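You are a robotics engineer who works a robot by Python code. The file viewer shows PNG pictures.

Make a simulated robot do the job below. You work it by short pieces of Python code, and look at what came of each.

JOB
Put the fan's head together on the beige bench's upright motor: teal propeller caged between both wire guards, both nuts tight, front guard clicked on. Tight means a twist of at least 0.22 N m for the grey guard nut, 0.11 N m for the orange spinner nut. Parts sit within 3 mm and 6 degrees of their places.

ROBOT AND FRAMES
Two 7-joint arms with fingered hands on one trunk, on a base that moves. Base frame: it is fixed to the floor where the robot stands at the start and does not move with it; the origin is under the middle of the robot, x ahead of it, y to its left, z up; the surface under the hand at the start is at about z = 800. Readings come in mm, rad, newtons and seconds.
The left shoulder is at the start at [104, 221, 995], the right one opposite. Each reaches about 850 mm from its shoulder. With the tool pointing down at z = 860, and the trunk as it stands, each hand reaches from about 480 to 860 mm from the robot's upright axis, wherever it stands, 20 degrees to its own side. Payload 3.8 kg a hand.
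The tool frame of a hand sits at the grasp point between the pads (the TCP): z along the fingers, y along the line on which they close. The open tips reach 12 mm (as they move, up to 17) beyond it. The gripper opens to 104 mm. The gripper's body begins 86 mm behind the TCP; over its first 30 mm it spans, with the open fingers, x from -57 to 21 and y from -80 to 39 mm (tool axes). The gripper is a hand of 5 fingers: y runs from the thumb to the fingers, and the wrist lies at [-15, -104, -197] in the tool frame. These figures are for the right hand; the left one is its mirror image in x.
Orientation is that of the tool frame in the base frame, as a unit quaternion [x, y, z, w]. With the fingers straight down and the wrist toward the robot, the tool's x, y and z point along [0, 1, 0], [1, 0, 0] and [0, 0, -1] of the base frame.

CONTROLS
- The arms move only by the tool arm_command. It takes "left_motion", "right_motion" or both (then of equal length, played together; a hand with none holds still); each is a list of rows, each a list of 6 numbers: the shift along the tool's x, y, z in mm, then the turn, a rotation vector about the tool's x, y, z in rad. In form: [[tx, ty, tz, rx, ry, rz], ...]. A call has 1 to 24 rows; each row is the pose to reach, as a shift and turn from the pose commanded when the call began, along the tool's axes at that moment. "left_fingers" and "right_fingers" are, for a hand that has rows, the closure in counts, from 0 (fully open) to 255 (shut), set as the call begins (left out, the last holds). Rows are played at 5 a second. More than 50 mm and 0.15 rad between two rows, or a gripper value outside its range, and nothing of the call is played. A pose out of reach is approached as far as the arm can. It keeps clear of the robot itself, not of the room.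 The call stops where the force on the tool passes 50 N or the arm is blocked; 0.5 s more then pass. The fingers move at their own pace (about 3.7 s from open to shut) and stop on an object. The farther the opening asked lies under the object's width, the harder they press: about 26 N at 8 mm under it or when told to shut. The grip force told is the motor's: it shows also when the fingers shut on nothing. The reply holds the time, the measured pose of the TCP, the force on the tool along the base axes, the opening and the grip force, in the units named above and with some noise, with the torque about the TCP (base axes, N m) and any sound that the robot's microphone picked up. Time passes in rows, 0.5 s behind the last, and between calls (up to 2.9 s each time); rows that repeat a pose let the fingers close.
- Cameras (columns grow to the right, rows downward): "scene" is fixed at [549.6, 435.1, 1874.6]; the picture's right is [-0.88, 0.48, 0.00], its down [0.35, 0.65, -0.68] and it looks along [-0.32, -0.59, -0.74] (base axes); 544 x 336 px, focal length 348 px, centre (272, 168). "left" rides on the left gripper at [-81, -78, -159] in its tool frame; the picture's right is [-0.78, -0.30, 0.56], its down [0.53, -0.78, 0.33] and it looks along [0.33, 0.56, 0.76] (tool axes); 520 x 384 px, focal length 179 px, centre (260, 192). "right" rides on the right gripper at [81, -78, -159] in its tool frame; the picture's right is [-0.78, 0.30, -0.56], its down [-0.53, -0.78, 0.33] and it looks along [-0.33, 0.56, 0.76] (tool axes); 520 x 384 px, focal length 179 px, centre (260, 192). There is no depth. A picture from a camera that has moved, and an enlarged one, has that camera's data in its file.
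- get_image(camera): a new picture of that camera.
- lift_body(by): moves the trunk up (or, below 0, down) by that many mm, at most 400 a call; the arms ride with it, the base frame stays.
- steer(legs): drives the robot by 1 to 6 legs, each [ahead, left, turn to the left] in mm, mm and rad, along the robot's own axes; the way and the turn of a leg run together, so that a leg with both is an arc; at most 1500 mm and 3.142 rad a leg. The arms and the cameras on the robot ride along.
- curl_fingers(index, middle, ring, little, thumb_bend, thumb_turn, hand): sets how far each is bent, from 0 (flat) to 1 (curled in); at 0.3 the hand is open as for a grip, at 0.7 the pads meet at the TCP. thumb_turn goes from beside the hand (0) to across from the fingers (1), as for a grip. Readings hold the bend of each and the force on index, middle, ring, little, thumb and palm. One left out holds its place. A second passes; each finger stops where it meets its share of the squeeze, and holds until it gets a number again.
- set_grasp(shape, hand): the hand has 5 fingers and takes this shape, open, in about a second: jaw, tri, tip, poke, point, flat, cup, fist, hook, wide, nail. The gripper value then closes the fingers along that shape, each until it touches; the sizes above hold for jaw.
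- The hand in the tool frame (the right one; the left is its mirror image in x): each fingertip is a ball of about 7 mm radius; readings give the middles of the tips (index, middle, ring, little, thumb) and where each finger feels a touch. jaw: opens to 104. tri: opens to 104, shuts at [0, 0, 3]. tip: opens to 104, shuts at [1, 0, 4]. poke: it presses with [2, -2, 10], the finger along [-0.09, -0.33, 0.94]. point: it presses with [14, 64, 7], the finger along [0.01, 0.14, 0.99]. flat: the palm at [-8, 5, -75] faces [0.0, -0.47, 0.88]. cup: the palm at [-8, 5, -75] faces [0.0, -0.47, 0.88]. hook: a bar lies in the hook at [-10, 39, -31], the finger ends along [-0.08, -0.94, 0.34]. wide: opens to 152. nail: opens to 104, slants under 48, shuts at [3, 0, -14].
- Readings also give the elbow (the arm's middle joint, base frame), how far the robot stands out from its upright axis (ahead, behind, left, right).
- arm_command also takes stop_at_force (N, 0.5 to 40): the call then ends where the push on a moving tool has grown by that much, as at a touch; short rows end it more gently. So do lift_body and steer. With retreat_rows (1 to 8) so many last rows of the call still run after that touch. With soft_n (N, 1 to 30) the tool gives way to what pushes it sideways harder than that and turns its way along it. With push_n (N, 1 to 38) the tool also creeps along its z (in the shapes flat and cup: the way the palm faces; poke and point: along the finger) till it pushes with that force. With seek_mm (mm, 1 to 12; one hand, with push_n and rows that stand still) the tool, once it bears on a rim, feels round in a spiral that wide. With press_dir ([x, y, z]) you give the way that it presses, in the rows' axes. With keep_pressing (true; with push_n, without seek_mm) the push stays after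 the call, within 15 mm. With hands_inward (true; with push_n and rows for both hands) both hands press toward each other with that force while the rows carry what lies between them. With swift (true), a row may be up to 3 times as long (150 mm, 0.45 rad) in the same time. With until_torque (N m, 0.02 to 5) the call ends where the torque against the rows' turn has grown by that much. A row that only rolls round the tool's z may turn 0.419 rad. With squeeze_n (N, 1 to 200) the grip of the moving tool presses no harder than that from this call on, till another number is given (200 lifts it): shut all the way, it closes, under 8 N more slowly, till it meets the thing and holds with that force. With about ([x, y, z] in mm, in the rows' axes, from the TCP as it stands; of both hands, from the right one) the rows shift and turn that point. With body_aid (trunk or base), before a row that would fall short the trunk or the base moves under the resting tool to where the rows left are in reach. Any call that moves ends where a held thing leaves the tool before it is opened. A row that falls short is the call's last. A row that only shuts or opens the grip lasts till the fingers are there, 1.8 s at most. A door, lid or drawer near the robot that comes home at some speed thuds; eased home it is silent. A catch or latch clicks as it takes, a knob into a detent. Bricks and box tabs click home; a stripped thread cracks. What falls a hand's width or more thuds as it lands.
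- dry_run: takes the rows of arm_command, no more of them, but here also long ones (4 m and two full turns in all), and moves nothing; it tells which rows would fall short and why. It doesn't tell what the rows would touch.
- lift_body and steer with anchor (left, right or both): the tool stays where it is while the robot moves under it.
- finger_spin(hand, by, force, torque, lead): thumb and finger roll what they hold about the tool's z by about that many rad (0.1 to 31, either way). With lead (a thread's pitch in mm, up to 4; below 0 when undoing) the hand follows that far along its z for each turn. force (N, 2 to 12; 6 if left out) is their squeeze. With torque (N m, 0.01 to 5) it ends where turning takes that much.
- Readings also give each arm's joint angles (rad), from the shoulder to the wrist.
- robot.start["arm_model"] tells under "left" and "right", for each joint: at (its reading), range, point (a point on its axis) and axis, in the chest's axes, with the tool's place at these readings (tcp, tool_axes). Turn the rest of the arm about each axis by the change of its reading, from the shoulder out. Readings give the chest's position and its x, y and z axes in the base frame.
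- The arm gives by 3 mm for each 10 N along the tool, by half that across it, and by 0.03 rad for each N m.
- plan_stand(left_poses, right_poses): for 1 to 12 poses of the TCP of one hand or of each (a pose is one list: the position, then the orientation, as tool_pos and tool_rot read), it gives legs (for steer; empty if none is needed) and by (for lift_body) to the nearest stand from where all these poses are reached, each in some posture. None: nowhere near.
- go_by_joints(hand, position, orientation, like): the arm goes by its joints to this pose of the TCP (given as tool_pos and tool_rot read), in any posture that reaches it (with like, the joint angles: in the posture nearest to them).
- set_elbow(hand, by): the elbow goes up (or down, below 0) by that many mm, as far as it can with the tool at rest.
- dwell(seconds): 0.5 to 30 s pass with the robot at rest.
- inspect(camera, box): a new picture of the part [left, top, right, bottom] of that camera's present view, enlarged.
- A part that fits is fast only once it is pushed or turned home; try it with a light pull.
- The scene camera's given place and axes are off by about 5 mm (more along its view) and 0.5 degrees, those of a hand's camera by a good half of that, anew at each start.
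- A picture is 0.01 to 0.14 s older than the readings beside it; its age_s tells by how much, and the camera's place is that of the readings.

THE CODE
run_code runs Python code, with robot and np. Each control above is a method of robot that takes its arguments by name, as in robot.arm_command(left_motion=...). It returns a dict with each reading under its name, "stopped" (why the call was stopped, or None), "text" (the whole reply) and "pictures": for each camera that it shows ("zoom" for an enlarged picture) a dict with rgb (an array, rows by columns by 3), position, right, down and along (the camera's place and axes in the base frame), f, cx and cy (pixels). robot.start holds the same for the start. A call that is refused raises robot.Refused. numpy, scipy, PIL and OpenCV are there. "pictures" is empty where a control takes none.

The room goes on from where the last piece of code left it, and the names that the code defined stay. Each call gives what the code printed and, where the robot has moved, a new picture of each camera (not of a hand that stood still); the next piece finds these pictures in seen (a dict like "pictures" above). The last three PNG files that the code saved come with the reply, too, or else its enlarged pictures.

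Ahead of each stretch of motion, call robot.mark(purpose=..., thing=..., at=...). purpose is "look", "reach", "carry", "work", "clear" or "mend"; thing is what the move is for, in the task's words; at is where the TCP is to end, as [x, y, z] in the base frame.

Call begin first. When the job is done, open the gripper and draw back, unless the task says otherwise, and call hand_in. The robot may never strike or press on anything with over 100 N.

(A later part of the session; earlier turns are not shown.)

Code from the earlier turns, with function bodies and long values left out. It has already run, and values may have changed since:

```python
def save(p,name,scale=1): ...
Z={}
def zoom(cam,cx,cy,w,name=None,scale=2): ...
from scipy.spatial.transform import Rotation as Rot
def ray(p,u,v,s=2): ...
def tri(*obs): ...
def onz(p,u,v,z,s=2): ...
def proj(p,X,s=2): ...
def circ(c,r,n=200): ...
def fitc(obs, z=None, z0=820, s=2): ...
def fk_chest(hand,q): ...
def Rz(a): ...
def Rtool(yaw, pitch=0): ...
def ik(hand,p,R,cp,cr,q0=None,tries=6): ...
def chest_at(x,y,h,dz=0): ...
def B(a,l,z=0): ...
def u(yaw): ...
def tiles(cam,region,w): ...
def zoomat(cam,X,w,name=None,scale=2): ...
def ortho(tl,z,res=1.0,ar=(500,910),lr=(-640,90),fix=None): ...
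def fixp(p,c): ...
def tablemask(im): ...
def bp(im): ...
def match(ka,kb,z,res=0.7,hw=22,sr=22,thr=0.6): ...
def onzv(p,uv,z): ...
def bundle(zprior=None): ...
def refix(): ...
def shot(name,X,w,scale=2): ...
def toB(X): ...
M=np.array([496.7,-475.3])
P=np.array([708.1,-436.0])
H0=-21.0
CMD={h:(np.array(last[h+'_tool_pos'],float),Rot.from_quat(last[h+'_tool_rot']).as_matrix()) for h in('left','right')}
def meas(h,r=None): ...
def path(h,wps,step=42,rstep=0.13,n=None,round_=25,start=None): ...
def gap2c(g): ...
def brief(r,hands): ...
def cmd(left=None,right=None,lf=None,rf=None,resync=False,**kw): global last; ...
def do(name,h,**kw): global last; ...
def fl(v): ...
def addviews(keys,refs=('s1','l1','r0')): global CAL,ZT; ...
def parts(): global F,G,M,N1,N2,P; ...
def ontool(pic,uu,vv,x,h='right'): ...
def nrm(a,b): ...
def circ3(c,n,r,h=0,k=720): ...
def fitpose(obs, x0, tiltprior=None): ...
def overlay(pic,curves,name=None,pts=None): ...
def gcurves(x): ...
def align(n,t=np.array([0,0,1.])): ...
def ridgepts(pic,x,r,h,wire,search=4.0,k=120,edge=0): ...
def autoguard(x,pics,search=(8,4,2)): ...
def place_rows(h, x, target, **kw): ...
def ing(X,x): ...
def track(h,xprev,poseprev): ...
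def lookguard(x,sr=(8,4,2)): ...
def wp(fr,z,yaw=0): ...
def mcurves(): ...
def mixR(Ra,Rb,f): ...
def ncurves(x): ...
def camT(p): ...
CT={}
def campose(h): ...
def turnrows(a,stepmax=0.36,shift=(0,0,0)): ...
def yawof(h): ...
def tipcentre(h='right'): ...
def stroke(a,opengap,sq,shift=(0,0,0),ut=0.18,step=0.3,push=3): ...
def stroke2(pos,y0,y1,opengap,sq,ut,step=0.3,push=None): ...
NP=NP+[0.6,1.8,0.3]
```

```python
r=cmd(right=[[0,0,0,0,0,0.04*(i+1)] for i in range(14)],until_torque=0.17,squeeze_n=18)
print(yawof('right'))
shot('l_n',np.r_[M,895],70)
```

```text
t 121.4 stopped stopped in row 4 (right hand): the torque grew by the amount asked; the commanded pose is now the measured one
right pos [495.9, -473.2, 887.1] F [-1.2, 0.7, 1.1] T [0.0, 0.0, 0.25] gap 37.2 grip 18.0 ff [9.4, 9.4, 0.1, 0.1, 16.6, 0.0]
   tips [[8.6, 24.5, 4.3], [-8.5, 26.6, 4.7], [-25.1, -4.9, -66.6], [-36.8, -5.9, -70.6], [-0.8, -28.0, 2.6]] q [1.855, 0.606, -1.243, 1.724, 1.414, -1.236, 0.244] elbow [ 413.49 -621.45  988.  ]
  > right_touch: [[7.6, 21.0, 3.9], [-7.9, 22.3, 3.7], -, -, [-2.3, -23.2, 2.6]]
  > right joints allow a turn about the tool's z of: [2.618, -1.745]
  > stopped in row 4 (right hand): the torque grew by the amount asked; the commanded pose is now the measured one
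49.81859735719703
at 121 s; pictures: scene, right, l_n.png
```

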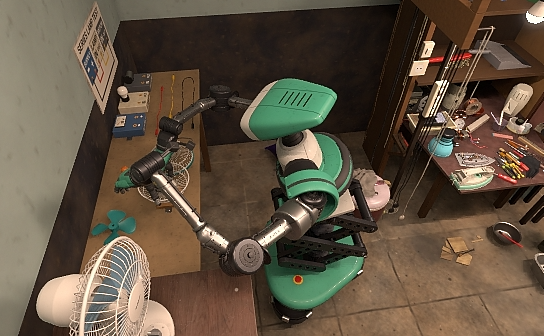

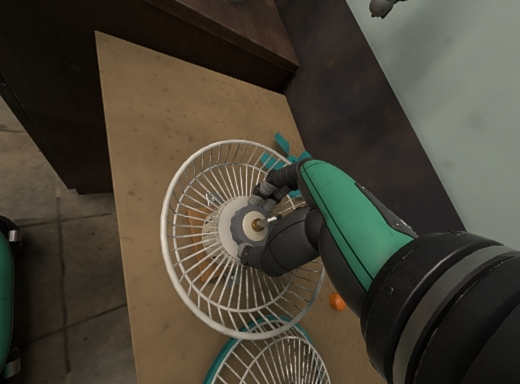

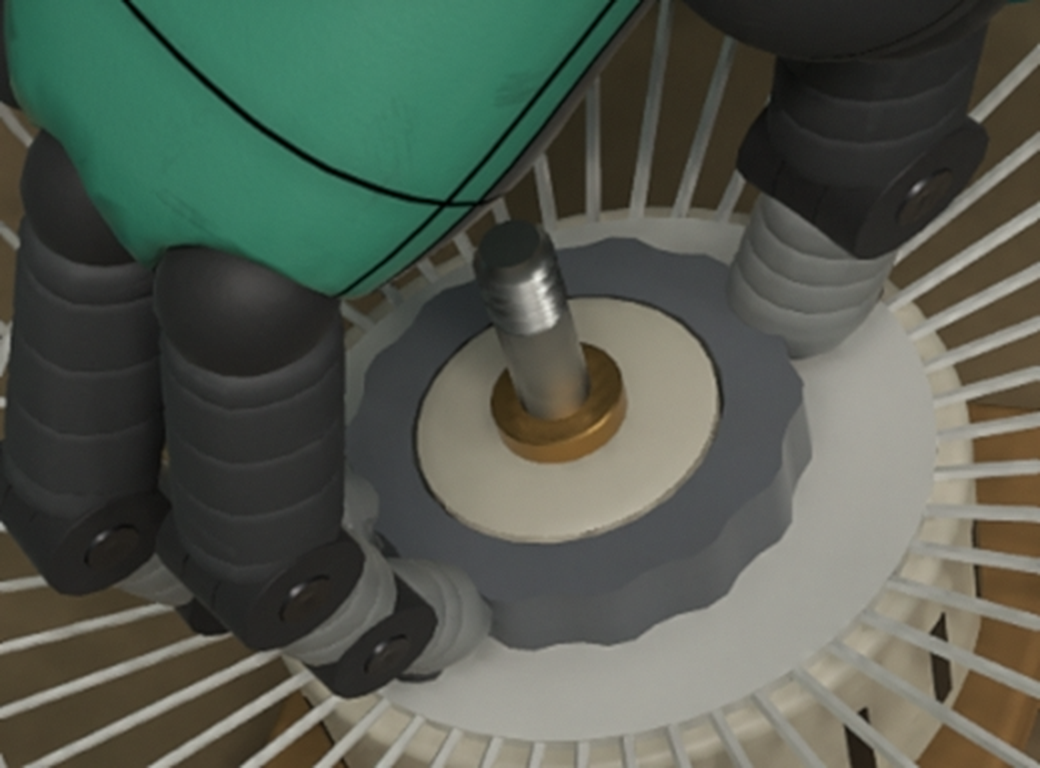

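```python
r=cmd(right=[[0,0,0,0,0,0.02],[0,0,0,0,0,0.04]])
print(yawof('right'))
shot('l_n',np.r_[M,895],70)
shot('l_p',np.r_[P,815],75)
```

```text
right err [0.1 0.5 0.1] [-0.78  2.62  5.03]
t 122.1 stopped None
right pos [496.0, -472.7, 887.2] F [-1.1, 1.6, 0.0] T [0.02, 0.03, 0.36] gap 36.9 grip 17.9 ff [9.3, 9.2, 0.1, 0.0, 15.9, 0.0]
   tips [[8.6, 24.0, 3.7], [-8.5, 26.6, 4.7], [-25.1, -4.9, -66.6], [-36.8, -5.9, -70.6], [-0.8, -28.0, 2.6]] q [1.861, 0.604, -1.246, 1.731, 1.396, -1.241, 0.29] elbow [ 413.77 -621.34  988.6 ]
  > right_touch: [[7.1, 20.9, 3.5], [-8.0, 23.2, 4.0], -, -, [-1.6, -22.9, 2.9]]
  > right joints allow a turn about the tool's z of: [2.443, -1.745]
47.81455688140581
at 122 s; pictures: scene, l_n.png, l_p.png
```

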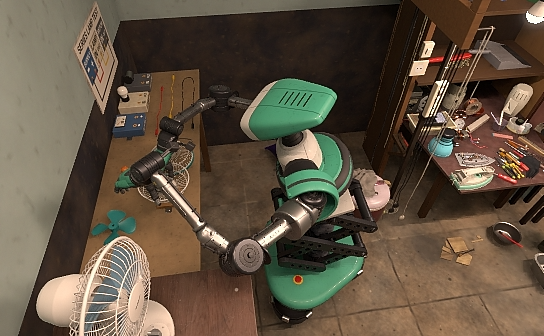

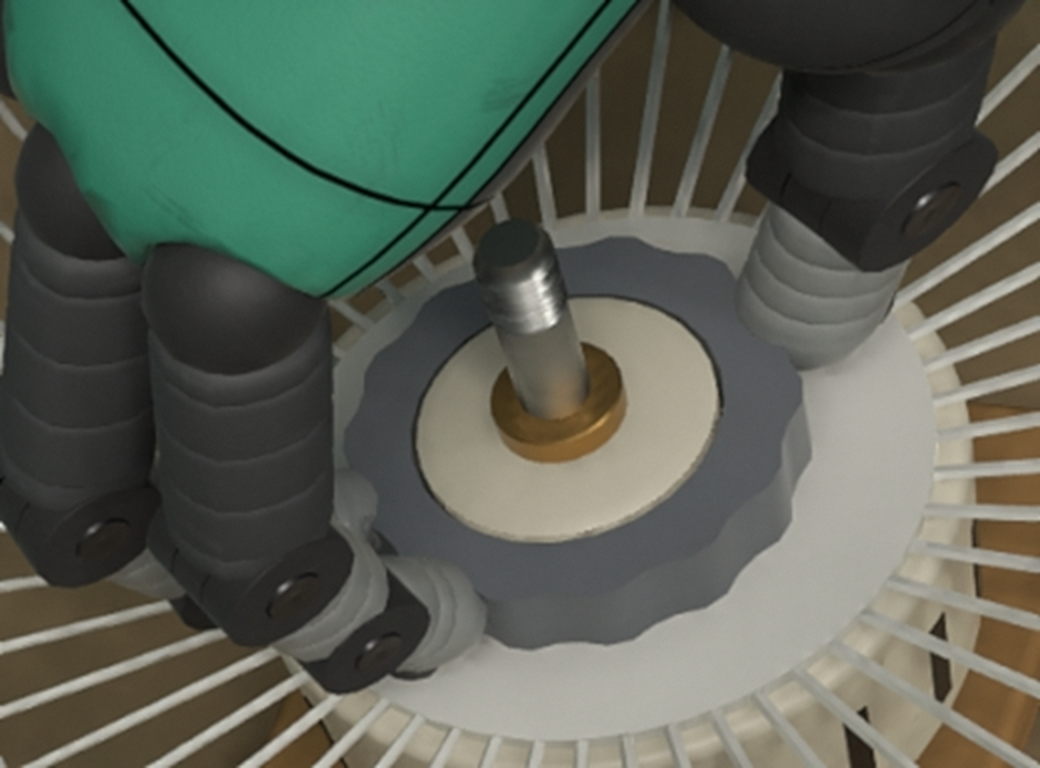

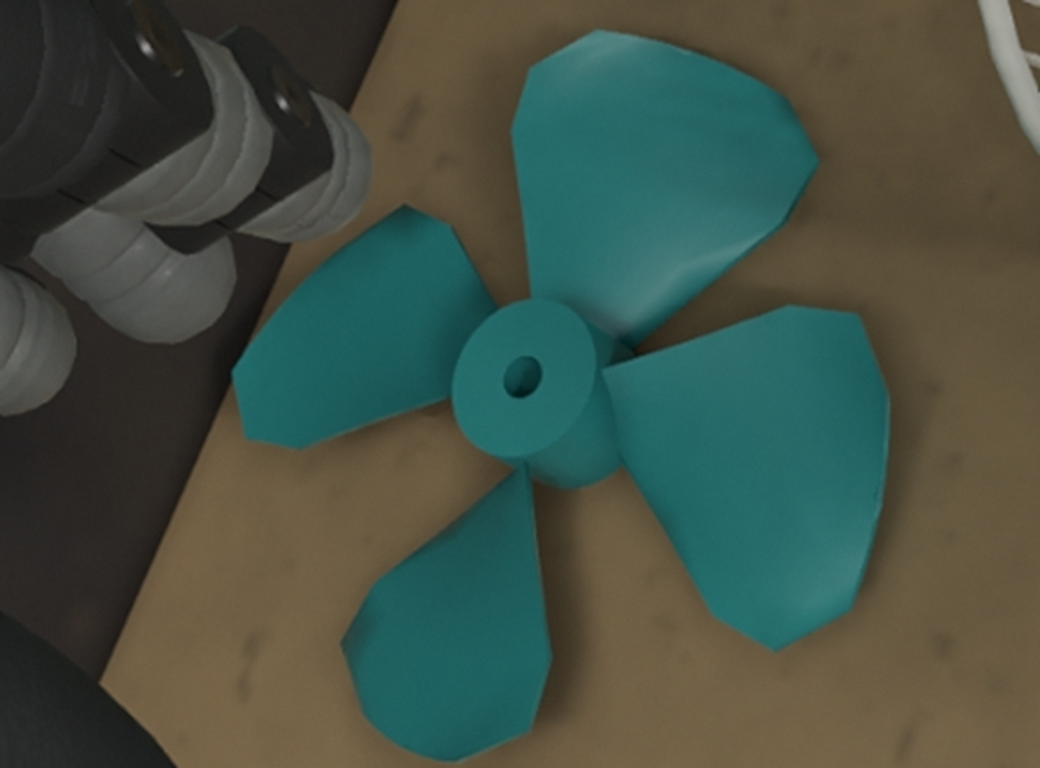

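```python
Pc,e=tri(('s_rear',320,256),('r_prop',535,340),('l_prop',481,363),('l_p',522,376));print(Pc,e)
print(fitc([('l_prop',[(392,388),(520,306),(574,340),(445,421)]),('r_prop',[(473,322),(518,280),(597,358),(552,403)]),('l_p',[(452,395),(540,298),(595,355),(510,459)])]))
print(fitc([('l_p',[(503,380),(526,355),(542,371),(518,398)])],z=Pc[2]))
def pol(X): d=X-np.r_[Pc[:2],0];return np.array([np.hypot(d[0],d[1]),np.degrees(np.arctan2(d[1],d[0]))%360,d[2]])
for nm,a,b,c in[('root top',(604,369),(507,394),(540,399)),('up1',(790,306),(478,537),(730,448)),('up2',(860,315),(440,572),(771,489)),('low1',(715,618),(285,370),(395,620)),('low2',(777,651),(233,390),(405,665))]:
    X,e=tri(('l_p',*a),('r_prop',*b),('l_prop',*c));print(nm,pol(X),e)
for nm,a,b,c in[('root top left',(527,463),(472,305),(410,423)),('up1',(378,582),(453,172),(200,443)),('up2',(341,645),(420,125),(135,464))]:
    X,e=tri(('l_p',*a),('r_prop',*b),('l_prop',*c));print(nm,pol(X),e)
X,e=tri(('l_p',630,345),('r_prop',521,440));print('root bottom of right blade',pol(X),e)
```

```text
[ 708.48 -434.01  821.12] [0.2, 0.6, 0.9, 1.1]
(array([ 708.52, -434.24,   16.01,  820.86]), 0.84)
(array([ 707.96, -432.77,    4.34]), 0.0)
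root top [ 16.26 183.14 818.66] [1.1, 0.5, 1.0]
up1 [ 54.3  191.71 817.08] [1.5, 0.7, 1.1]
up2 [ 67.9  186.28 817.95] [1.3, 0.6, 1.1]
low1 [ 54.4  128.73 800.08] [1.6, 1.0, 0.7]
low2 [ 68.03 133.63 800.57] [1.4, 0.7, 1.0]
root top left [ 16.35  93.33 818.22] [1.4, 0.7, 0.9]
up1 [ 55.04  38.56 801.19] [1.5, 0.9, 0.7]
up2 [ 68.77  42.75 800.12] [1.5, 0.8, 0.9]
root bottom of right blade [ 15.93 230.18 799.12] [0.7, 0.7]
at 122 s; pictures: none, as the robot has not moved
```

```python
P=np.array([708.5,-434.1]);Rp=Rtool(-48)
pP=np.r_[P,818.3]-Rp@[-0.2,-0.6,0]
Rsb=(B(705,-420,960),Rtool(H0+55))
p0,R_=CMD['right']
rowsR=[[0,0,0,0,0,-0.05],[0,0,0,0,0,-0.08]]
Rr=R_@Rot.from_rotvec([0,0,-.08]).as_matrix()
rr=path('right',[(p0+[0,0,1],Rr),(p0+[0,0,70],Rr),Rsb],step=34,rstep=1,round_=30)
rowsR+=rr
rowsL=path('left',[(pP+[0,0,95],Rp),(pP+[0,0,40],Rp)],n=len(rowsR))
d=robot.dry_run(left_motion=rowsL,right_motion=rowsR)['text'];print(len(rowsR),d)
if d.startswith('every'):
    robot.mark(purpose='reach',thing='teal propeller',at=fl(pP))
    do('set_grasp','left',shape='tip',hand='left')
    r=cmd(left=rowsL,right=rowsR,lf=gap2c(44),rf=gap2c(58))
    shot('l_p',np.r_[P,815],110);shot('r_m',np.r_[M,890],150)
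```

```text
11 every row is in reach
left fingertips at the last pose, as now bent (base frame): [[742.0, -482.0, 857.0], [755.0, -472.0, 856.0], [769.0, -461.0, 860.0], [778.0, -449.0, 879.0], [668.0, -392.0, 857.0]]
right fingertips at the last pose, as now bent (base frame): [[518.0, -627.0, 957.0], [530.0, -640.0, 957.0], [513.0, -671.0, 1027.0], [518.0, -682.0, 1032.0], [480.0, -664.0, 958.0]]
t 123.0 stopped None
left pos [572.0, -321.5, 1045.5] F [-0.3, 0.4, -0.3] T [0.0, -0.01, 0.0] gap 103.1 grip 0.1 ff [0.0, 0.1, 0.0, 0.0, 0.0, 0.0]
   tips [[-1.1, 57.7, 3.6], [9.6, -4.5, -45.7], [24.6, -7.3, -48.8], [37.5, -9.0, -56.2], [0.5, -58.9, 1.7]] q [2.075, 0.777, -1.042, 1.513, 1.604, -1.571, 0.084] elbow [ 371.86  150.14 1043.3 ]
  > right_touch: [[6.2, 21.6, 3.8], [-8.3, 22.9, 3.9], -, -, [-0.8, -22.7, 3.5]]
left err [ 0.75 -1.89  1.6 ] [0.   0.   1.64]
right err [0.62 0.4  3.5 ] [-0.77  2.7  -3.57]
t 125.9 stopped None
left pos [709.8, -436.3, 859.9] F [-0.1, -0.2, 0.5] T [0.02, 0.01, 0.02] gap 44.0 grip 0.1 ff [0.0, 0.0, 0.0, 0.0, 0.0, 0.1]
   tips [[-0.6, 29.2, 3.7], [9.5, -4.0, -47.4], [25.0, -6.9, -55.5], [36.0, -8.1, -60.4], [-0.2, -30.0, 3.1]] q [1.874, 0.36, -1.243, 0.901, 1.316, -1.143, 0.038] elbow [437.25  41.89 993.  ]
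right pos [504.9, -647.0, 963.5] F [0.1, -0.1, -0.8] T [0.03, 0.0, -0.01] gap 58.1 grip 0.0 ff [0.0, 0.0, 0.0, 0.0, 0.0, 0.0]
   tips [[9.5, 35.4, 4.6], [-9.2, 35.4, 4.0], [-25.5, -7.2, -55.3], [-35.9, -7.9, -61.4], [0.2, -36.5, 2.8]] q [1.925, 0.705, -1.07, 1.306, 1.665, -1.457, -0.342] elbow [ 396.64 -647.88 1011.2 ]
  > left joints allow a turn about the tool's z of: [0.349, -1.222]
  > right joints allow a turn about the tool's z of: [2.793, -0.873]
at 126 s; pictures: scene, right, left, l_p.png, r_m.png
```

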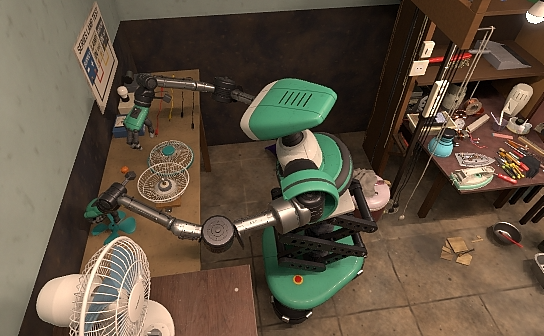

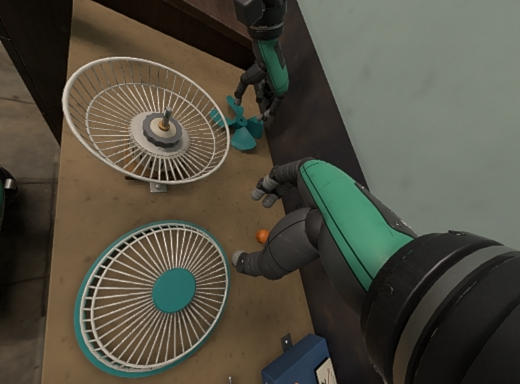

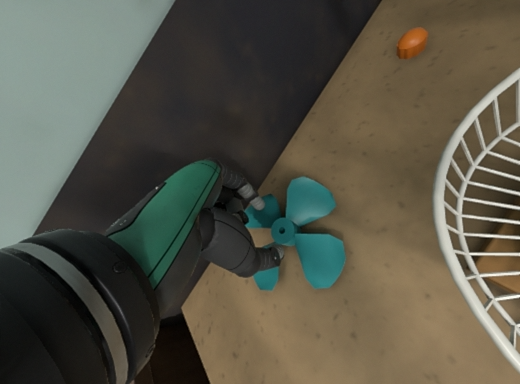

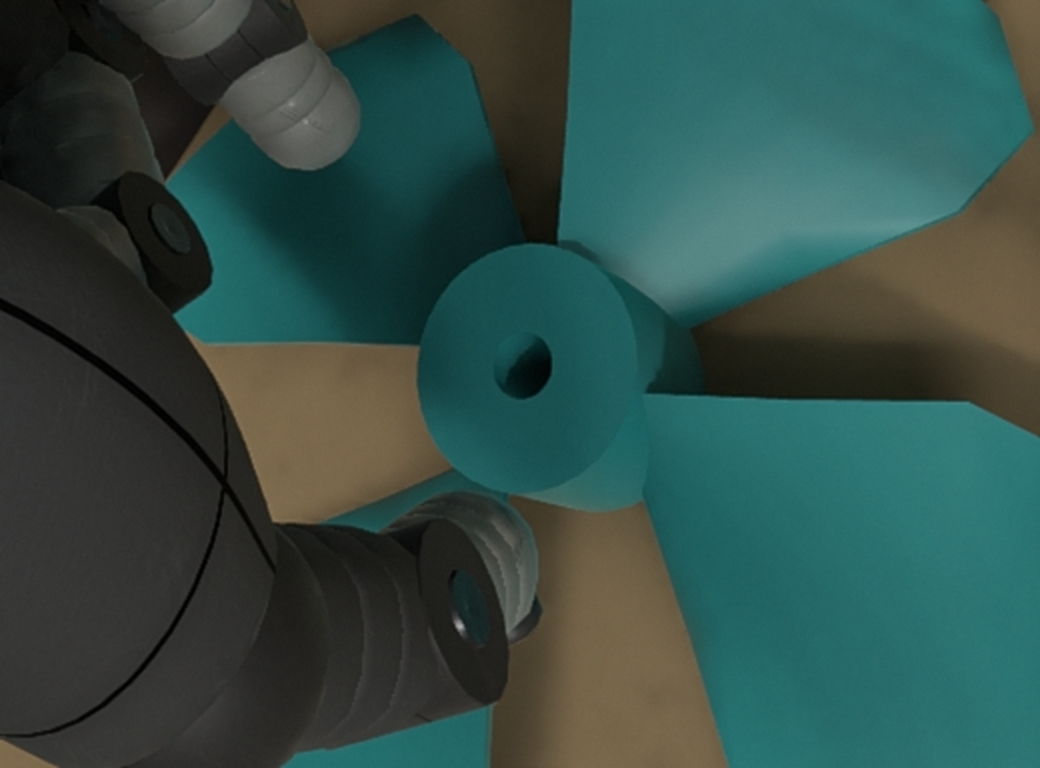

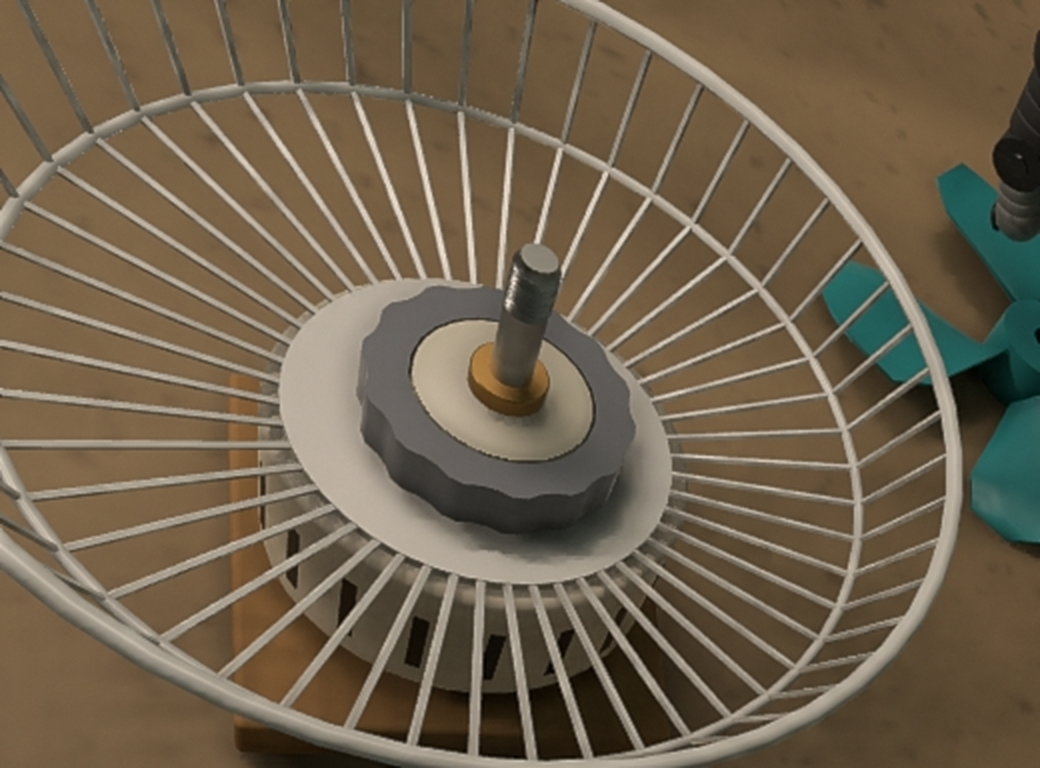

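```python
CT['left']=(np.array([-81,-78,-159.3]),CT['left'][1]);CT['right']=(np.array([81,-78.2,-159.]),CT['right'][1])
hub=[('l_p',16,0,[(418,370),(535,243),(637,360),(520,491),(455,280),(605,450),(445,455),(610,280)])]
c=fitc([('l_p',hub[0][3])],z=821.3)[0];print(c,fitpose(hub,np.r_[P,821,0,0],tiltprior=1000))
pc,Rc=campose('left');print(pc,CMD['left'][0],'hub in tool',Rc.T@(np.r_[c[:2],821.3]-pc))
dxy=((c[:2]-pc[:2])+(P-meas('left')[0][:2]))/2-(Rp@[-0.4,-0.4,0])[:2];print(dxy)
p0,R_=CMD['left']
r=cmd(left=path('left',[(p0+np.r_[dxy,-25],R_)],n=2))
r=cmd(left=path('left',[(p0+np.r_[dxy,-40.5],R_)],n=3),stop_at_force=3)
pc,Rc=campose('left');print(pc)
shot('l_p',np.r_[P,815],110);shot('r_p',np.r_[P,820],60)
```

```text
[ 708.13 -434.25   15.82] (array([ 709.36, -434.32,  819.11,    0.  ,   -0.  ]), 0.03720903425870556)
[ 709.19 -435.07  857.83] [ 709.05 -434.41  858.3 ] hub in tool [-0.32 -1.43 36.53]
[-0.61  1.48]
left err [-0.24 -0.17  1.1 ] [-1.15 -2.58  1.64]
t 126.7 stopped None
left pos [708.2, -433.1, 834.4] F [0.3, -0.4, -0.5] T [-0.01, 0.0, 0.03] gap 44.0 grip 0.1 ff [0.0, 0.0, 0.2, 0.0, 0.0, 0.0]
   tips [[-0.6, 29.2, 3.7], [9.5, -4.0, -47.4], [25.0, -6.9, -55.5], [36.0, -8.1, -60.4], [-0.2, -30.0, 3.1]] q [1.827, 0.384, -1.246, 0.944, 1.293, -1.11, 0.056] elbow [434.4   47.55 979.6 ]
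  > left joints allow a turn about the tool's z of: [0.524, -1.396]
left err [-1.44 -1.37  1.4 ] [-0.43 -4.45 -0.95]
t 127.9 stopped None
left pos [707.0, -434.3, 819.2] F [-1.0, 0.4, 2.6] T [-0.04, -0.01, -0.02] gap 44.4 grip 0.0 ff [2.0, 0.0, 0.0, 0.1, 0.6, 0.0]
   tips [[-0.6, 29.2, 3.7], [9.5, -4.0, -47.4], [25.0, -6.9, -55.5], [36.0, -8.1, -60.4], [-0.2, -30.0, 3.1]] q [1.801, 0.387, -1.248, 0.949, 1.281, -1.086, 0.058] elbow [433.05  47.45 969.4 ]
  > left_touch: [[4.7, 30.1, 10.2], -, -, -, [-3.7, -34.2, 12.7]]
  > left joints allow a turn about the tool's z of: [0.524, -1.396]
[ 708.43 -434.07  819.13]
at 128 s; pictures: scene, left, l_p.png, r_p.png
```

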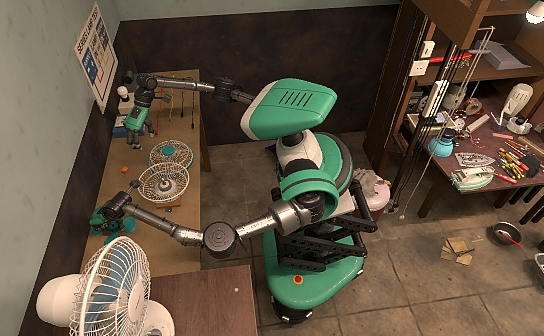

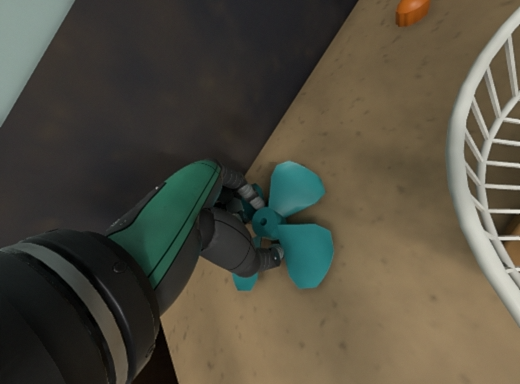

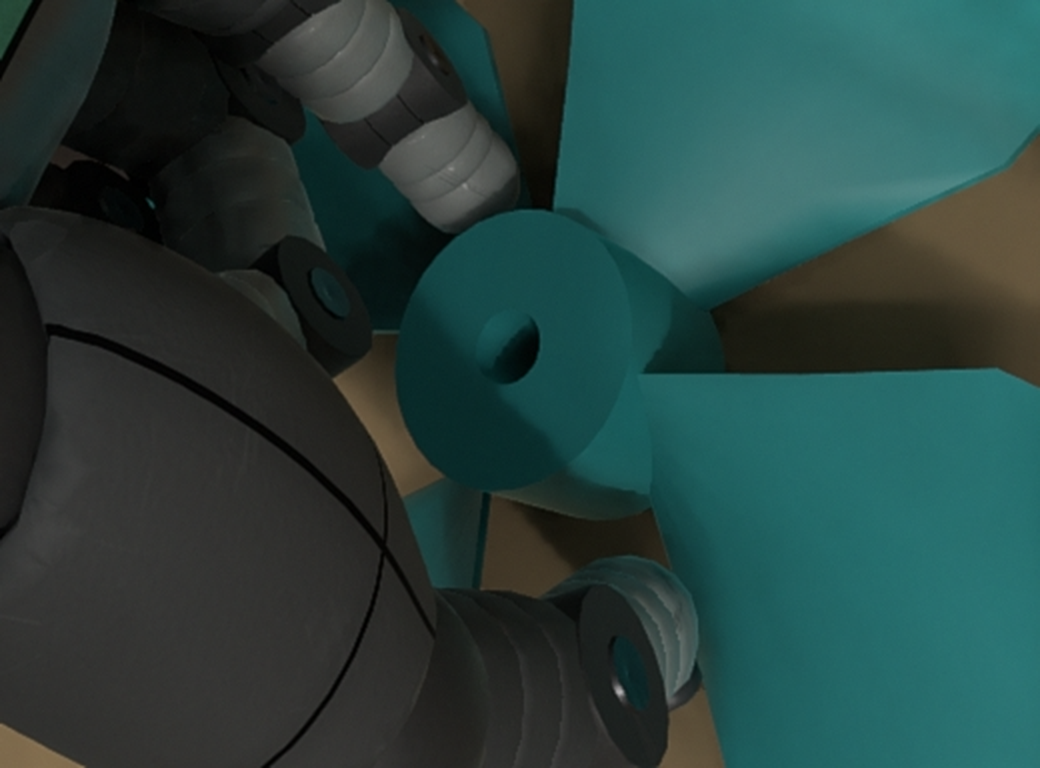

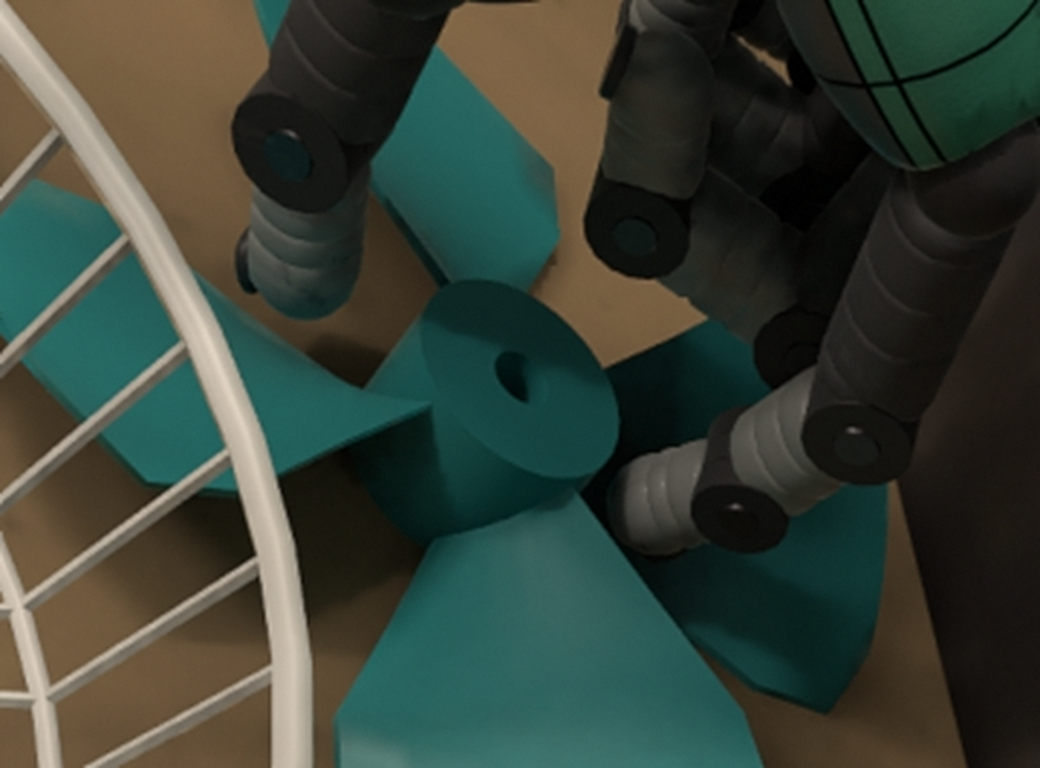

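```python
r=cmd(left=[[0,0,-0.5,0,0,0.09]]*5,lf=255,squeeze_n=10)
if r['left_gripper_force']>7 and r['left_finger_gap']>20:
    p0,R_=CMD['left']
    robot.mark(purpose='carry',thing='teal propeller',at=fl(np.r_[M,912]))
    r=cmd(left=path('left',[(p0+[0,0,40],R_)],n=3))
pm,Rm=meas('left')
shot('l_p',pm-[0,0,4],110);shot('r_p',pm,60)
```

```text
left err [-1.04 -1.27 -0.3 ] [1.27 2.53 4.3 ]
t 129.6 stopped None
left pos [707.4, -434.2, 818.0] F [-1.2, 0.8, 0.0] T [0.01, -0.01, 0.0] gap 28.4 grip 10.2 ff [8.7, 0.0, 0.0, 0.0, 8.3, 0.0]
   tips [[-1.0, 19.9, 3.4], [8.3, -3.0, -52.2], [24.9, -6.4, -59.7], [36.4, -8.0, -65.9], [0.1, -20.1, 1.4]] q [1.796, 0.37, -1.22, 0.899, 1.339, -1.096, -0.08] elbow [432.63  46.32 967.6 ]
  > left_mean force: [0.04, -0.02, 0.35]
  > left_touch: [[-0.4, 16.4, 4.4], -, -, -, [1.2, -15.2, 2.7]]
  > right_mean force: [0.11, -0.04, -0.23]
  > left joints allow a turn about the tool's z of: [0.349, -1.396]
left err [-0.44 -1.07 -0.3 ] [0.63 4.43 4.3 ]
t 130.6 stopped None
left pos [708.0, -434.0, 858.0] F [1.1, 0.0, 0.1] T [-0.01, 0.01, -0.03] gap 27.7 grip 10.5 ff [8.8, 0.1, 0.1, 0.1, 8.2, 0.1]
   tips [[-1.0, 19.9, 3.4], [9.4, -2.2, -58.5], [24.8, -6.3, -64.2], [36.7, -6.0, -70.3], [0.1, -20.1, 1.4]] q [1.855, 0.358, -1.19, 0.88, 1.346, -1.166, -0.084] elbow [438.99  41.28 985.6 ]
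  > left_touch: [[-1.0, 15.5, 4.1], -, -, -, [0.4, -14.7, 3.1]]
  > left joints allow a turn about the tool's z of: [0.349, -1.396]
at 131 s; pictures: scene, left, l_p.png, r_p.png
```

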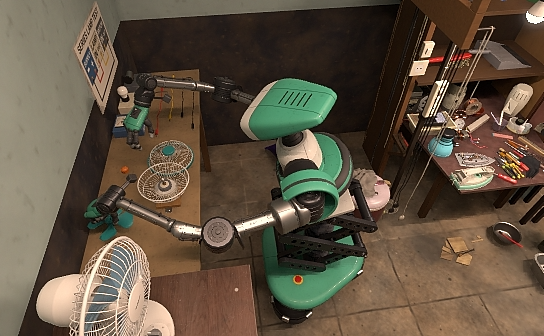

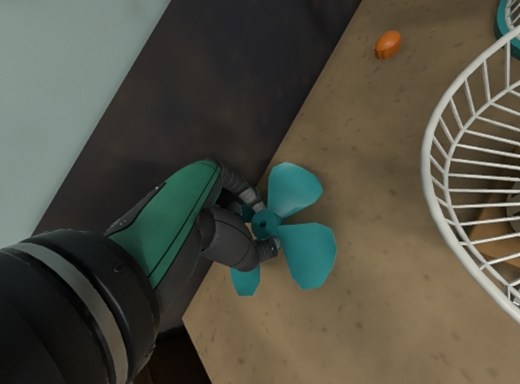

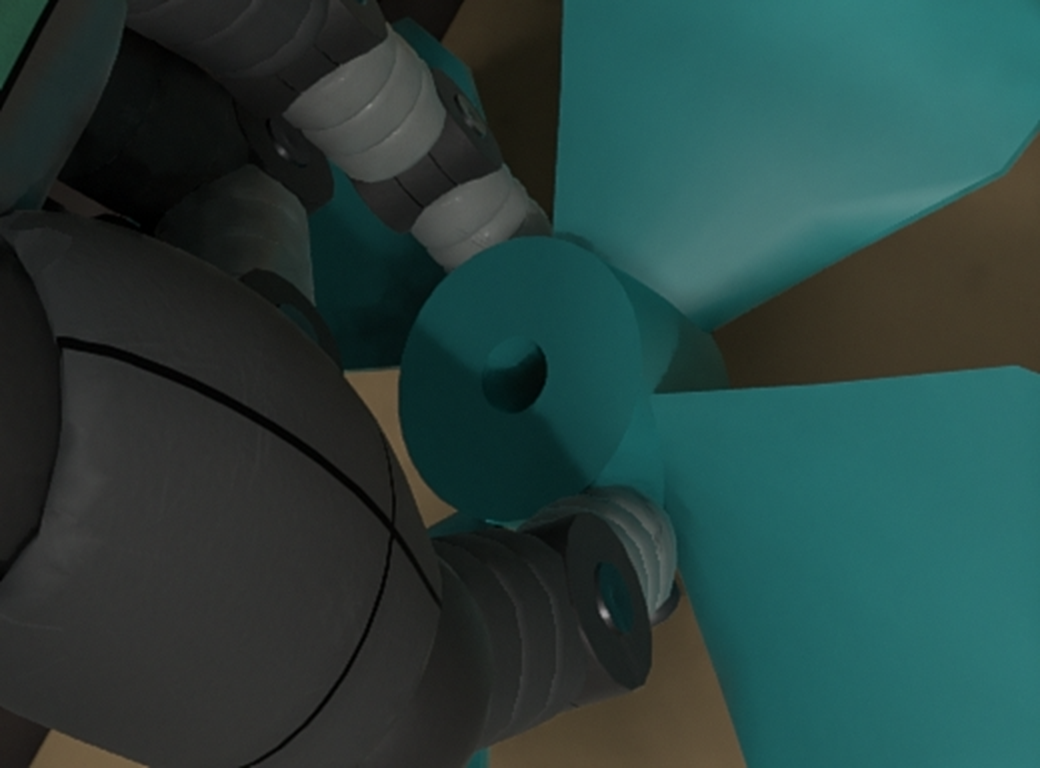

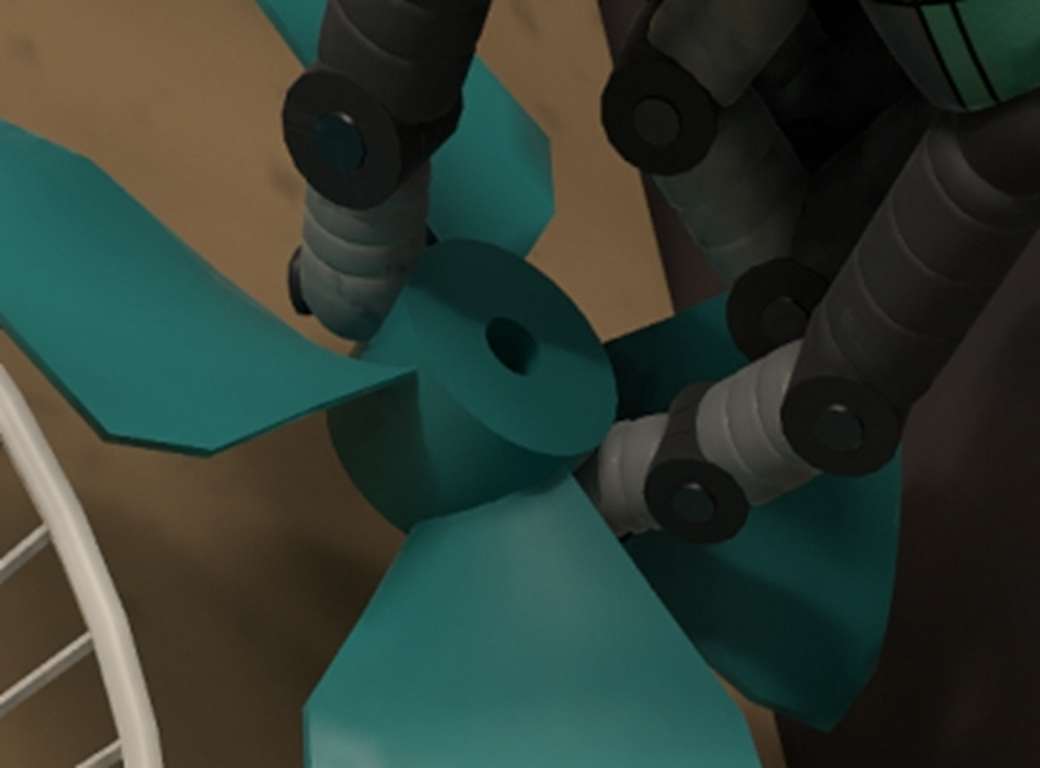

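```python
p0,R_=CMD['left']
rows=path('left',[(np.r_[p0[:2]+(M-p0[:2])*0.1,962],R_),(np.r_[M+[0.3,0.8],958],R_)],step=28,round_=28)
d=robot.dry_run(left_motion=rows)['text'];print(len(rows),d)
r=cmd(left=rows)
pm,Rm=meas('left')
shot('l_p',pm-[0,0,15],170);shot('r_p',pm-[0,0,25],170);shot('s_p',pm-[0,0,25],90)
```

```text
13 every row is in reach
left fingertips at the last pose, as now bent (base frame): [[507.0, -491.0, 955.0], [502.0, -468.0, 1017.0], [512.0, -455.0, 1024.0], [522.0, -448.0, 1029.0], [484.0, -459.0, 956.0]]
left err [-0.26 -0.54 -0.5 ] [-0.63  1.9   4.3 ]
t 133.5 stopped None
left pos [497.1, -473.5, 957.5] F [0.7, -0.2, 0.0] T [0.01, -0.03, -0.02] gap 27.7 grip 10.3 ff [8.6, 0.0, 0.0, 0.0, 8.2, 0.0]
   tips [[-1.0, 19.9, 3.4], [9.4, -2.2, -58.5], [26.2, -4.4, -66.1], [36.4, -6.0, -71.0], [0.1, -20.1, 1.4]] q [2.002, 0.496, -1.211, 1.676, 1.316, -1.435, 0.611] elbow [ 421.08   78.95 1028.  ]
  > left_touch: [[-0.8, 16.1, 4.8], -, -, -, [-0.3, -15.3, 2.5]]
  > left joints allow a turn about the tool's z of: [1.745, -2.269]
at 134 s; pictures: scene, left, l_p.png, r_p.png, s_p.png
```

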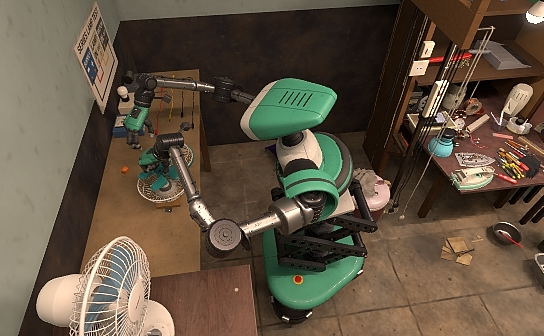

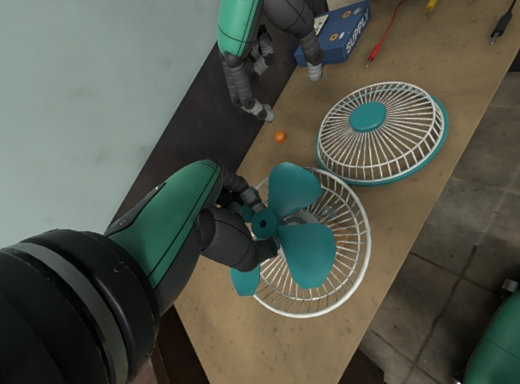

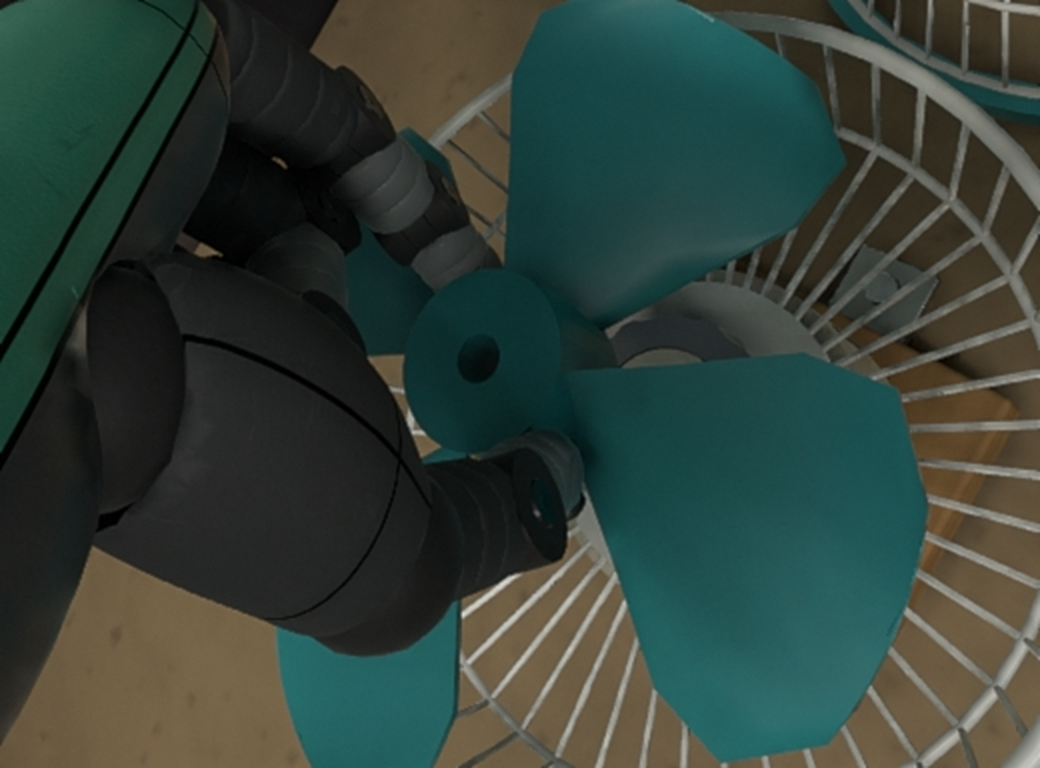

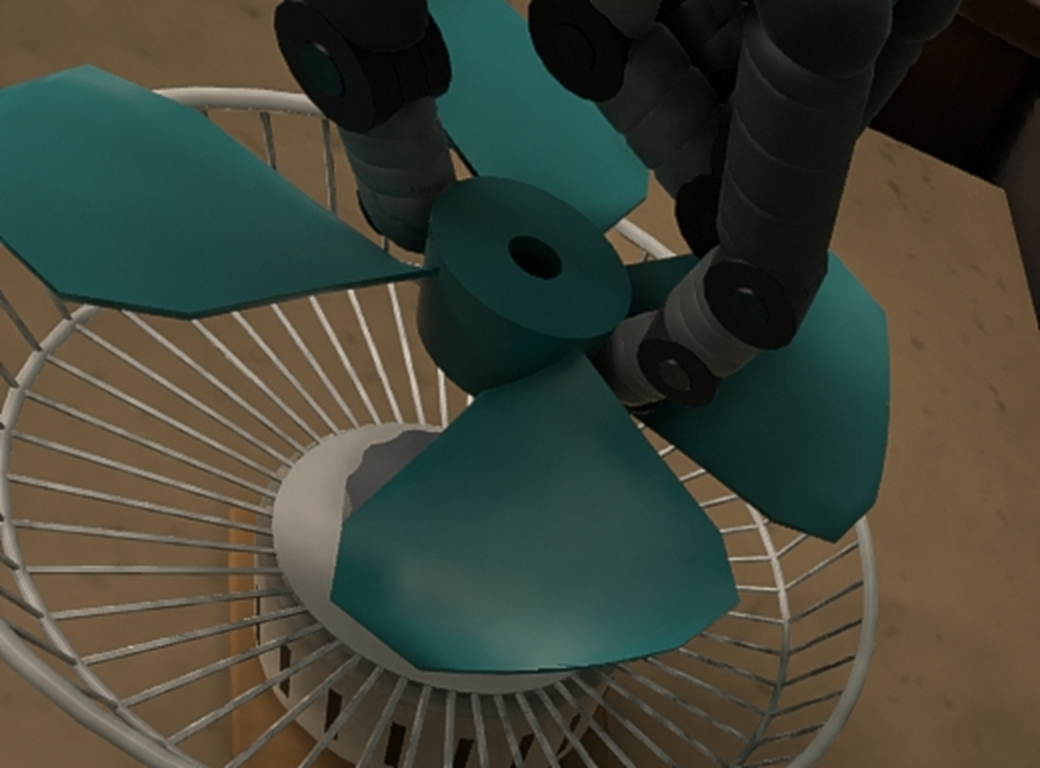

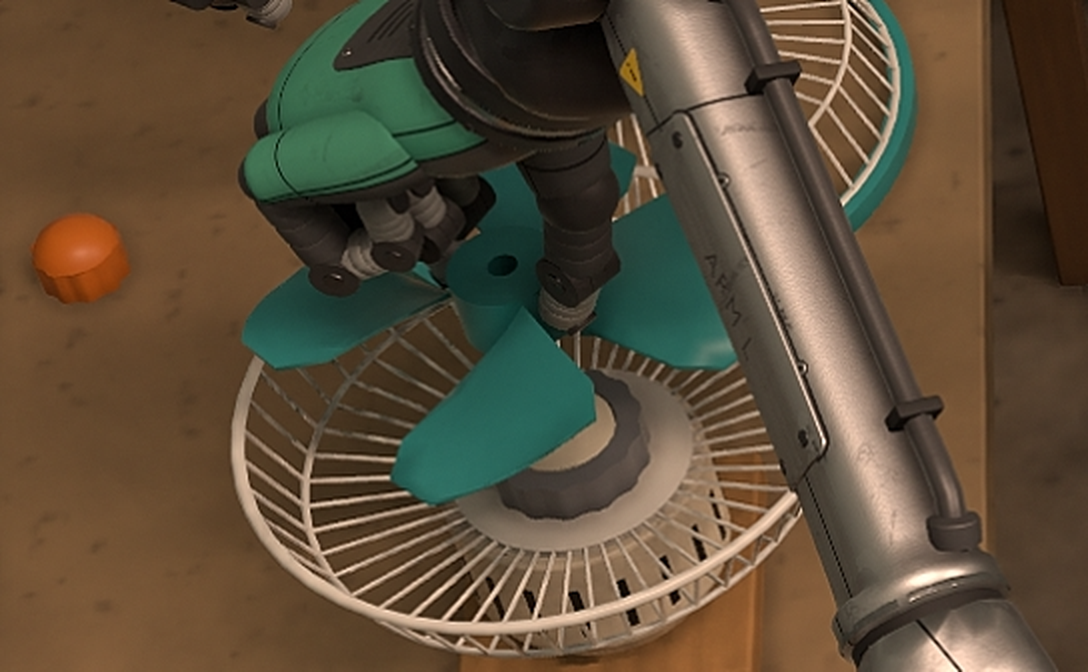

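```python
gm=autoguard(np.r_[M,872.5,0,0],['r_m'])
xm,e=fitpose([('r_m',16.3,0,[(411,372),(470,319),(595,410),(530,462),(450,435)]),('r_m',3,38,[(520,256),(535,244),(557,263),(541,274)]),('r_m',7,0,[(515,416),(549,393),(468,378)])],np.r_[M,886,0,0],tiltprior=1000);print('axis',xm,e)
zb=gm[2]+13.5
o=Z['r_m']['position'];ax=o+(xm[:3]-o)*(zb-o[2])/(xm[2]-o[2]);print('axis at boss top',ax,'axis - guard',ax[:2]-gm[:2])
gs=autoguard(np.r_[M,872.5,0,0],['s_p']);gl=autoguard(np.r_[M,872.5,0,0],['l_p']);gr=autoguard(np.r_[M,872.5,0,0],['r_p'])
o=Z['s_p']['position'];GREF=o+(gs[:3]+[0,0,20]-o)*(892.5-o[2])/(gs[2]+20-o[2])-[0,0,20]
tipS=onz('s_motor',499,141,924.0);print('scene guard',GREF,'scene tip',tipS,tipS[:2]-GREF[:2])
def reg(pic,g):
    q=dict(Z[pic]);q['position']=q['position']+GREF-g[:3];return q
L,Rr_=reg('l_p',gl),reg('r_p',gr)
print('hole raw',tri(('l_p',478,359),('r_p',535,257),('s_p',501,265)))
hc,e=tri((L,478,359),(Rr_,535,257),('s_p',501,265));print('hole',hc,e)
print('A up1',tri((L,805,353),(Rr_,192,316)),'A up2',tri((L,897,390),(Rr_,57,294)))
print('B up1',tri((L,513,72),(Rr_,722,533)),'B up2',tri((L,540,14),(Rr_,738,599)))
print('B low1',tri((L,796,229),(Rr_,343,521)),'B low2',tri((L,846,160),(Rr_,331,597)))
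print('C low2',tri((L,410,128),(Rr_,877,501),('s_p',305,268)))
print('D up1',tri((L,456,716),('s_p',405,442)))
```

```text
guard [ 495.41 -474.17  871.86    0.     -0.  ] rms 0.2 tilt 0.2 off [-1.65 -0.4 ] [64]
axis [ 496.07 -475.48  886.61   -0.      0.  ] 0.3431776221569988
axis at boss top [ 496.61 -474.68  885.36] axis - guard [ 1.2  -0.52]
guard [ 496.01 -471.87  873.74    0.      0.01] rms 0.34 tilt 0.4 off [-1.04  1.89] [56, 37]
guard [ 491.76 -470.58  879.07    0.04    0.03] rms 0.64 tilt 3.1 off [-5.3   3.18] [20, 23]
guard [ 494.52 -474.8   873.32    0.01    0.01] rms 0.28 tilt 0.6 off [-2.54 -1.03] [32]
scene guard [ 495.95 -473.02  872.5 ] scene tip [ 497.07 -473.08  924.  ] [ 1.12 -0.07]
hole raw (array([ 497.17, -472.96,  960.49]), [0.7, 0.9, 0.2])
hole [ 497.04 -473.63  960.91] [1.0, 0.7, 0.7]
A up1 (array([ 443.72, -483.79,  958.98]), [0.7, 0.7]) A up2 (array([ 430.32, -480.69,  959.13]), [1.2, 1.2])
B up1 (array([ 505.63, -527.35,  958.84]), [0.1, 0.1]) B up2 (array([ 503.21, -539.49,  957.64]), [0.2, 0.2])
B low1 (array([ 454.66, -506.43,  941.27]), [0.4, 0.4]) B low2 (array([ 448.21, -518.84,  940.73]), [0.7, 0.7])
C low2 (array([ 547.23, -519.6 ,  943.69]), [6.3, 6.7, 2.4])
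D up1 (array([ 522.79, -423.85,  939.02]), [21.0, 21.0])
at 134 s; pictures: none, as the robot has not moved
```

```python
p0,R_=CMD['left'];c0=campose('left')[0]
r=cmd(left=path('left',[(p0+[0.4,0.2,-8],R_),(p0+[0.4,0.2,-51],R_)],n=12,round_=0),stop_at_force=2.5)
print(campose('left')[0]-c0)
pm,Rm=meas('left')
shot('l_p',pm-[0,0,15],170);shot('r_p',pm-[0,0,15],130)
```

```text
t 135.2 stopped stopped in row 6 (left hand): the force on the tool changed by as much as was asked; the commanded pose now lies on the row's line, as far along as the tool got
left pos [496.5, -474.4, 942.1] F [-0.1, -0.7, 0.3] T [-0.01, 0.01, 0.02] gap 27.6 grip 10.6 ff [9.9, 0.0, 0.1, 0.0, 8.3, 0.0]
   tips [[-1.0, 19.9, 3.4], [9.4, -2.2, -58.5], [26.2, -4.4, -66.1], [36.4, -6.0, -71.0], [-1.1, -20.0, 3.1]] q [1.974, 0.504, -1.22, 1.7, 1.293, -1.417, 0.623] elbow [ 423.16   82.98 1020.  ]
  > left_touch: [[-0.6, 16.7, 4.1], -, -, -, [-0.3, -14.8, 3.7]]
  > left joints allow a turn about the tool's z of: [1.92, -2.269]
  > stopped in row 6 (left hand): the force on the tool changed by as much as was asked; the commanded pose now lies on the row's line, as far along as the tool got
[ -1.14   0.58 -15.25]
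at 135 s; pictures: scene, left, l_p.png, r_p.png
```

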